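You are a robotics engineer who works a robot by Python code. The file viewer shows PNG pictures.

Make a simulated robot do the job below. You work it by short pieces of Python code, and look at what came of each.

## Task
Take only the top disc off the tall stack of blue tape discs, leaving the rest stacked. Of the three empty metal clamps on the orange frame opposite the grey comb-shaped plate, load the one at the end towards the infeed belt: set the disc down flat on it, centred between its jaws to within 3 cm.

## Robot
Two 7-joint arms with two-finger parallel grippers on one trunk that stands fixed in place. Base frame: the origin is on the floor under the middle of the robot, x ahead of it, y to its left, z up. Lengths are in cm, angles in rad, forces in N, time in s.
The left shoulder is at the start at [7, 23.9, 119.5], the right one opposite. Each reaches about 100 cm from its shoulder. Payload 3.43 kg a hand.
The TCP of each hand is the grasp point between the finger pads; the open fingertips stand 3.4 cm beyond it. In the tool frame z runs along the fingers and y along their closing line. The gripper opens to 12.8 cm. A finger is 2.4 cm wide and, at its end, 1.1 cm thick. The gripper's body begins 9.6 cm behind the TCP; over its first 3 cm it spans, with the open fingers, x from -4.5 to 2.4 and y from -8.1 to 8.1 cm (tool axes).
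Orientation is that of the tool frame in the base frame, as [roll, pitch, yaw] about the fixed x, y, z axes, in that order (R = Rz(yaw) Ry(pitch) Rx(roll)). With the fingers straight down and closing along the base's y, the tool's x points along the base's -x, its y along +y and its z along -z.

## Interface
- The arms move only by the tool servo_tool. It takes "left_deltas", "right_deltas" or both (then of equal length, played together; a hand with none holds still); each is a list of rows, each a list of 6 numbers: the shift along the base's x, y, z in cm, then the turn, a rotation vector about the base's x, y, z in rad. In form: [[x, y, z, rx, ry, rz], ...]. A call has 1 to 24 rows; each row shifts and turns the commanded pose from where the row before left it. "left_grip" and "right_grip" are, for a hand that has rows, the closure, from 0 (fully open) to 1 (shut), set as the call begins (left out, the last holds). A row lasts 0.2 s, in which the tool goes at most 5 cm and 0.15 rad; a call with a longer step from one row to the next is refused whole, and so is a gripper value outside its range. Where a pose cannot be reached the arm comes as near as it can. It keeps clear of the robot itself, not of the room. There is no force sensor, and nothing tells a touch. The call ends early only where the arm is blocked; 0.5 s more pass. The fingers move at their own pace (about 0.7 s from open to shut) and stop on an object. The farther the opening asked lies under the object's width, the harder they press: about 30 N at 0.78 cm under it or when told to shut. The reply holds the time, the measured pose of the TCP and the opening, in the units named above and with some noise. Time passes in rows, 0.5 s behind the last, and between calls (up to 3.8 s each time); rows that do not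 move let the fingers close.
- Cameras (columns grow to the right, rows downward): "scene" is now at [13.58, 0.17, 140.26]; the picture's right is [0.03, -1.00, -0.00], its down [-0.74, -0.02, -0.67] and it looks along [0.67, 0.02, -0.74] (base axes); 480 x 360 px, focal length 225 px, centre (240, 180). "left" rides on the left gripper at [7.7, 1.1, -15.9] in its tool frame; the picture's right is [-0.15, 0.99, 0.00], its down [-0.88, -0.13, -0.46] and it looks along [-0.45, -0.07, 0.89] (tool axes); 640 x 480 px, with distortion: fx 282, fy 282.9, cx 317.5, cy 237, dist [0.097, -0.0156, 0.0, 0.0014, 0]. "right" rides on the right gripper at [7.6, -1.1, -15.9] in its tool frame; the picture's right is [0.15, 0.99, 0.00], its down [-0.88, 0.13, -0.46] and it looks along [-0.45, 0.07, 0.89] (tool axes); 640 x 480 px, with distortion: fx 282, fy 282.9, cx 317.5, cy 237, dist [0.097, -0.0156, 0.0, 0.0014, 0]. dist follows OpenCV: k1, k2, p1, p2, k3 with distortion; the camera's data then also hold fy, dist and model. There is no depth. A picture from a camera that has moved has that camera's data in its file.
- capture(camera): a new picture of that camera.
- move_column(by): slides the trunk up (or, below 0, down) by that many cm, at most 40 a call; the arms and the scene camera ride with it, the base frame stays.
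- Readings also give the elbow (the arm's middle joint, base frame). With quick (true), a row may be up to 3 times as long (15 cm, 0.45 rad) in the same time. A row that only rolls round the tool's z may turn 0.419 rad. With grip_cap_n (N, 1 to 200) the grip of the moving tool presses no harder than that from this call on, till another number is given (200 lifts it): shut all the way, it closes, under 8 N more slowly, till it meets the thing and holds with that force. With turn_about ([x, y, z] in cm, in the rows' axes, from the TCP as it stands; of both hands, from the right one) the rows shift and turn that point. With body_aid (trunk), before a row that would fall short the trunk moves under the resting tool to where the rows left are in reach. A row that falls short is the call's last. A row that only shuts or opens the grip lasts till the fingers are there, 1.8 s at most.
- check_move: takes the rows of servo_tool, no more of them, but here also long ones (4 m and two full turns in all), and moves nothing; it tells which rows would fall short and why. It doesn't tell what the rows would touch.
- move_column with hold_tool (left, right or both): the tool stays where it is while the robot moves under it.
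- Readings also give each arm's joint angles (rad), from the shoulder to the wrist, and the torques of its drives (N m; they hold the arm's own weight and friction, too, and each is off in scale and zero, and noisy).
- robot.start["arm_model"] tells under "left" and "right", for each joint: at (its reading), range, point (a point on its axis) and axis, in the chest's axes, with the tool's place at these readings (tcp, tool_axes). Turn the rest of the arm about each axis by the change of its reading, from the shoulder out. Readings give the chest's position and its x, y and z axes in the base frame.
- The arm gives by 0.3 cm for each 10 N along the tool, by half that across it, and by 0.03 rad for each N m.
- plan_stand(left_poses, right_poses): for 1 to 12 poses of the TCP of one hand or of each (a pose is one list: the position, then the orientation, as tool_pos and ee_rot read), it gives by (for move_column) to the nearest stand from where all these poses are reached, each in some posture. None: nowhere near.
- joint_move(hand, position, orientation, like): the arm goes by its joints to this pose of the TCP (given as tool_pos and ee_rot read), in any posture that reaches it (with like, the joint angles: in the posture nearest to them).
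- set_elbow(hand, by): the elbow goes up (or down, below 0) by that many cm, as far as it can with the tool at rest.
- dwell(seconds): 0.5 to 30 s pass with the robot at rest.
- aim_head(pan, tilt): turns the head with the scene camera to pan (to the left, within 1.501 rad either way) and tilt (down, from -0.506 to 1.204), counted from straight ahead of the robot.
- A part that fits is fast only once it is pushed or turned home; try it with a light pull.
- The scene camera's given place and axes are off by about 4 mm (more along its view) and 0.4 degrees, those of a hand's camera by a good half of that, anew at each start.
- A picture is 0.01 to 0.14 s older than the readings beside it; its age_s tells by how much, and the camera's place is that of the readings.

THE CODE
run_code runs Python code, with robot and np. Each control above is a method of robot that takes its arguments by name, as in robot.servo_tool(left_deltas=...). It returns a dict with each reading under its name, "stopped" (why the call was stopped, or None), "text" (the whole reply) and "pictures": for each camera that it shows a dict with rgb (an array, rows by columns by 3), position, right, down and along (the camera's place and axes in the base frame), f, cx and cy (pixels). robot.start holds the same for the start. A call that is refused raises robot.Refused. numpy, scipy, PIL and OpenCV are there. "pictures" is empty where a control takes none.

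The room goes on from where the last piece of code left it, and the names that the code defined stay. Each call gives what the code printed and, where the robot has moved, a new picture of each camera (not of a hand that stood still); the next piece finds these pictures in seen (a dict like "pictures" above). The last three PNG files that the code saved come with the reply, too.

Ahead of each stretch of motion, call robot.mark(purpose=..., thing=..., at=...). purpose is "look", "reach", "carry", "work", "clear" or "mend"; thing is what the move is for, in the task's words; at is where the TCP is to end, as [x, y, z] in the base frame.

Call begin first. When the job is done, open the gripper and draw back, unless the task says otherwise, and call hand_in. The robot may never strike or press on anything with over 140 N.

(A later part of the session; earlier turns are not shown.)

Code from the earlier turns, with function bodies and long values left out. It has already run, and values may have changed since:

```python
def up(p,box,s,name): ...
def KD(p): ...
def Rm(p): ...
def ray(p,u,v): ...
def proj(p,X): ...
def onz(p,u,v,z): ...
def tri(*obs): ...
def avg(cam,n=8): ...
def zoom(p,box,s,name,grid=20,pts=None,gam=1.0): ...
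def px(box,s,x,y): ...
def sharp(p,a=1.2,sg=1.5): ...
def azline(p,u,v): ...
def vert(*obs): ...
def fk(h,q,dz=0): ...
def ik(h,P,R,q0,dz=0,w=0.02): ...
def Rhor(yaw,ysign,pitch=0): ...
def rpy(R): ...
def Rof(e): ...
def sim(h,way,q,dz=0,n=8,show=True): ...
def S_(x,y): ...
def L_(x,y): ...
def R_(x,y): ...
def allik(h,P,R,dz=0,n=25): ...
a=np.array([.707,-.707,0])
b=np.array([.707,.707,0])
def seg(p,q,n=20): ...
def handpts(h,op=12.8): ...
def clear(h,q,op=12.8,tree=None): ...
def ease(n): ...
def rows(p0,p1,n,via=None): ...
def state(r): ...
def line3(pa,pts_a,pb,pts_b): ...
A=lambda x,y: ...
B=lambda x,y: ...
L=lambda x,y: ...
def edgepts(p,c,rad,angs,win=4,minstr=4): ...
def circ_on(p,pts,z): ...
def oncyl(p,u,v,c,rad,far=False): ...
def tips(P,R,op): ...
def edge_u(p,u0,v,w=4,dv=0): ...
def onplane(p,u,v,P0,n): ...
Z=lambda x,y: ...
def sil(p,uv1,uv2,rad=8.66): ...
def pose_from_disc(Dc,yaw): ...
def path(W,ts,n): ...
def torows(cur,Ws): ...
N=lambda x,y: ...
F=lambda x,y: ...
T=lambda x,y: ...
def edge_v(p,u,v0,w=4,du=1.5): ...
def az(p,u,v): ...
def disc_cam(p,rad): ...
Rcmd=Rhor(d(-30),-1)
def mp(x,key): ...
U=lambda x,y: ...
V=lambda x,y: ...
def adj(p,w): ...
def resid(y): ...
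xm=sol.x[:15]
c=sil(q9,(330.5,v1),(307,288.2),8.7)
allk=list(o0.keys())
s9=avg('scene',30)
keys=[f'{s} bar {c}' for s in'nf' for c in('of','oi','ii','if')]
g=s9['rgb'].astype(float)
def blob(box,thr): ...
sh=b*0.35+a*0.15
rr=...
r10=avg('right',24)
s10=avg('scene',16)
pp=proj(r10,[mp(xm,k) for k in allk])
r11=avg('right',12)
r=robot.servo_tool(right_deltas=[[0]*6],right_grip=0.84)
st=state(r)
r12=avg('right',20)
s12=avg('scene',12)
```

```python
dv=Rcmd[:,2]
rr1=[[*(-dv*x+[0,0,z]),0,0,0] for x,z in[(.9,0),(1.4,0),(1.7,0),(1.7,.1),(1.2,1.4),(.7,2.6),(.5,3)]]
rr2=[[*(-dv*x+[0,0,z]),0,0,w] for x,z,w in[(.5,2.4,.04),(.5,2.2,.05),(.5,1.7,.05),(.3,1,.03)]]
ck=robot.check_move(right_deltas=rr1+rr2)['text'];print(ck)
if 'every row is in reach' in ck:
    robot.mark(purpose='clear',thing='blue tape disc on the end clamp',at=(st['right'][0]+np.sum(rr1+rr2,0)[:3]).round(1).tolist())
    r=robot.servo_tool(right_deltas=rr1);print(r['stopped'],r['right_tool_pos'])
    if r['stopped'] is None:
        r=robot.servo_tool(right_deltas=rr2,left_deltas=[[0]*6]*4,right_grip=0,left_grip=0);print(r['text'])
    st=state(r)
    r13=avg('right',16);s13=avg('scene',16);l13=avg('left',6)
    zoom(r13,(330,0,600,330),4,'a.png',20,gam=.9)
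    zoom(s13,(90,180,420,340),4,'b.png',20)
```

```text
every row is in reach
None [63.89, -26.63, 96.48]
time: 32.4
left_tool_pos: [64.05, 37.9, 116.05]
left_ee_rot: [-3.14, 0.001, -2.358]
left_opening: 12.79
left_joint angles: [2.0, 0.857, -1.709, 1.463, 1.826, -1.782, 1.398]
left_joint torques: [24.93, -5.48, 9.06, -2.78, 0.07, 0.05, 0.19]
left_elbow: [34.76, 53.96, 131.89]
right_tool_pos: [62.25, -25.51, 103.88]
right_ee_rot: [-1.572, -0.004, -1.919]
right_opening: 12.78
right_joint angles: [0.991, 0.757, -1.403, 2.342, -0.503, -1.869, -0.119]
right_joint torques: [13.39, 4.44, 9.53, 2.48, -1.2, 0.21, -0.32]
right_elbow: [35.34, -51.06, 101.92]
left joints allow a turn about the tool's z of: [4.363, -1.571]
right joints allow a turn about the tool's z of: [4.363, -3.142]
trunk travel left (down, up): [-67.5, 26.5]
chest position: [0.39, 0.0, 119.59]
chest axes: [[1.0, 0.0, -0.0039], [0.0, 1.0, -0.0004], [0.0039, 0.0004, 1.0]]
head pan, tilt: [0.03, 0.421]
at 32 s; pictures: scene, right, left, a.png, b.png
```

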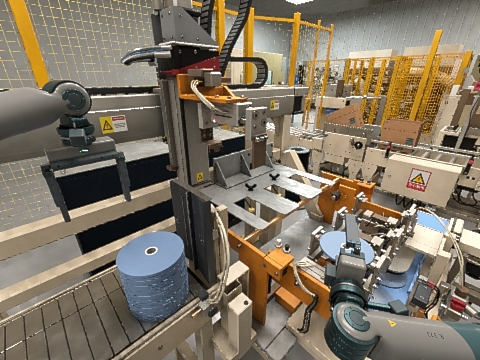

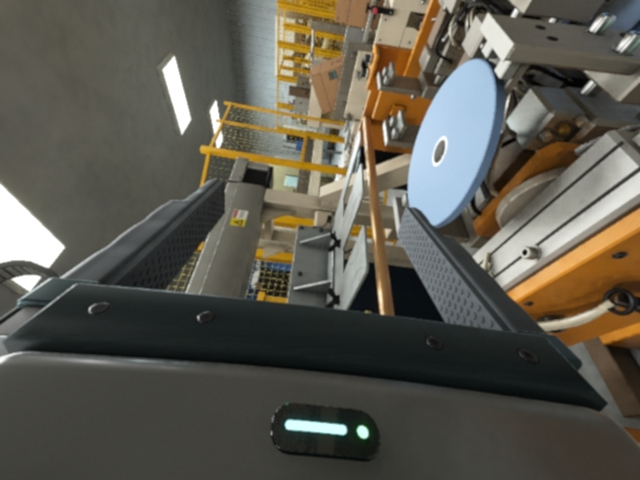

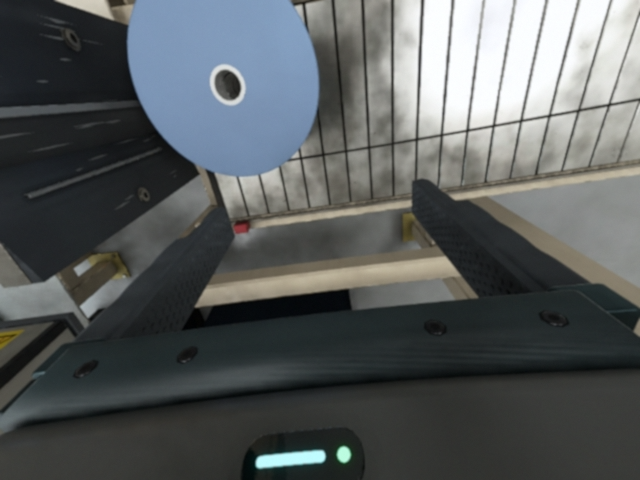

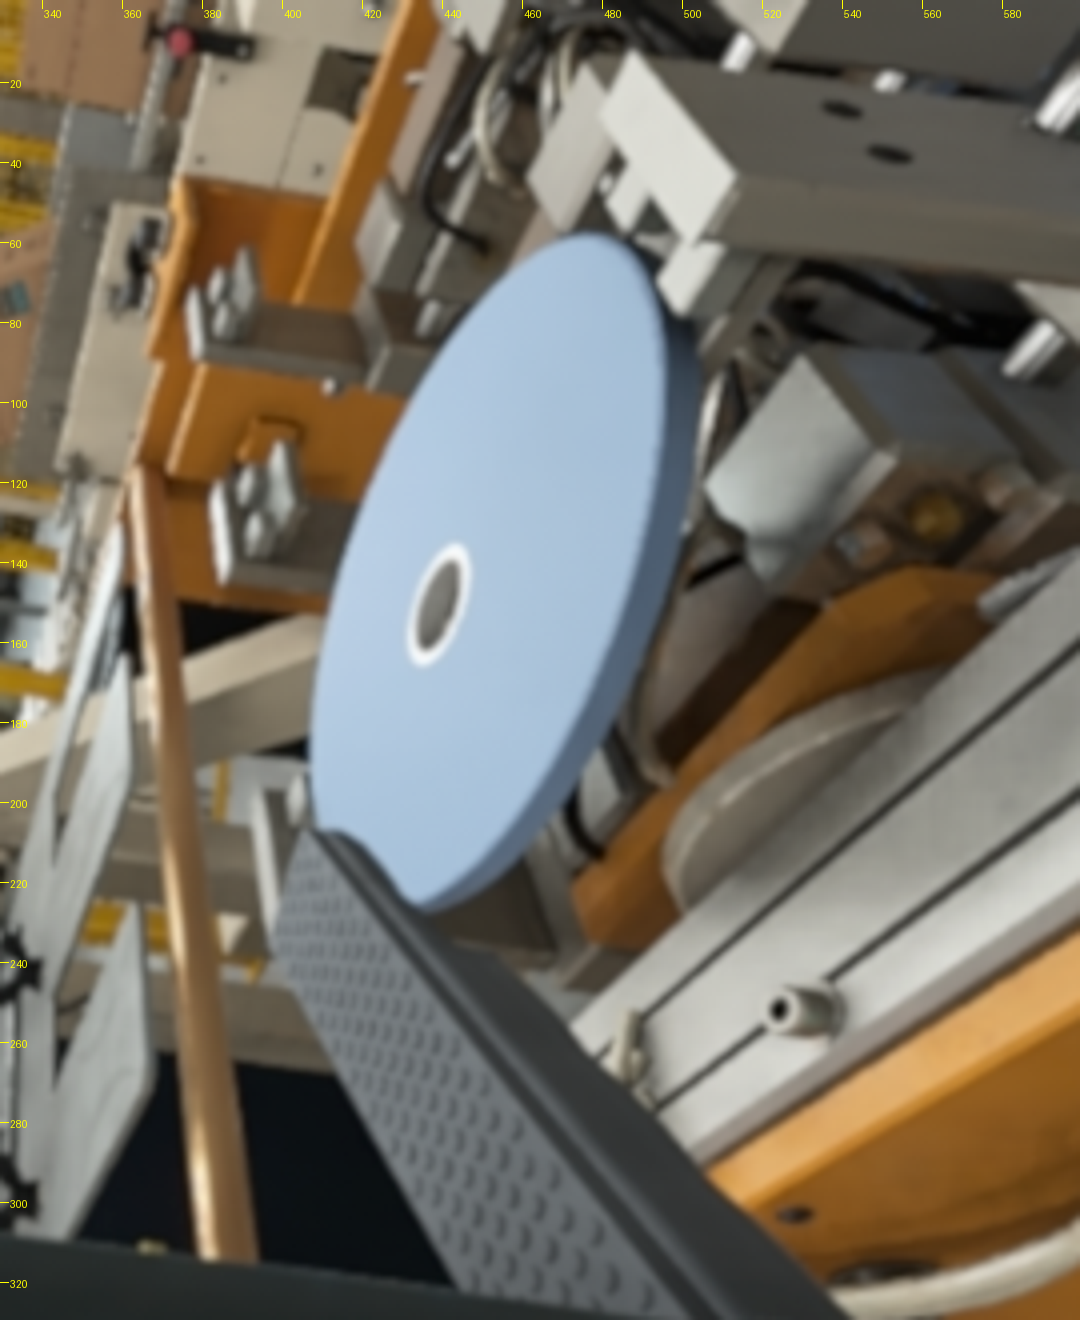

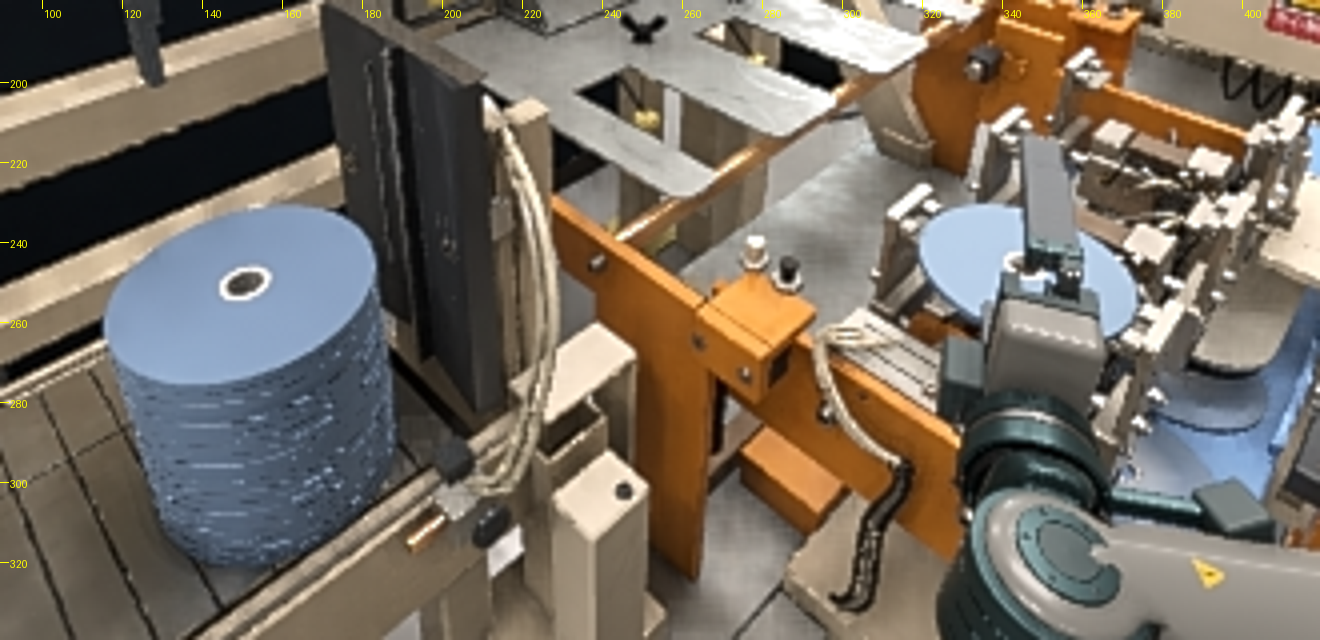

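```python
Z=lambda x,y:px((330,0),4,x,y)
X=onz(r13,*Z(439,604),90.3);e=X-np.r_[xm[:2],90.3];print('disc centre',X.round(2),'offset along row',(e@a).round(2),'between jaws',(e@b).round(2))
Es=edgepts(l13,np.array([63,26.3,100.6]),8.73,np.arange(0,6.28,.05),6);print('stack top',circ_on(l13,Es,100.6)[0].round(2))
```

```text
disc centre [ 78.44 -35.25  90.3 ] offset along row 0.35 between jaws -0.17
stack top [62.9  26.2   8.76]
at 32 s; pictures: none, as the robot has not moved
```

Request:
hand_in()

```text
Handed in.
```

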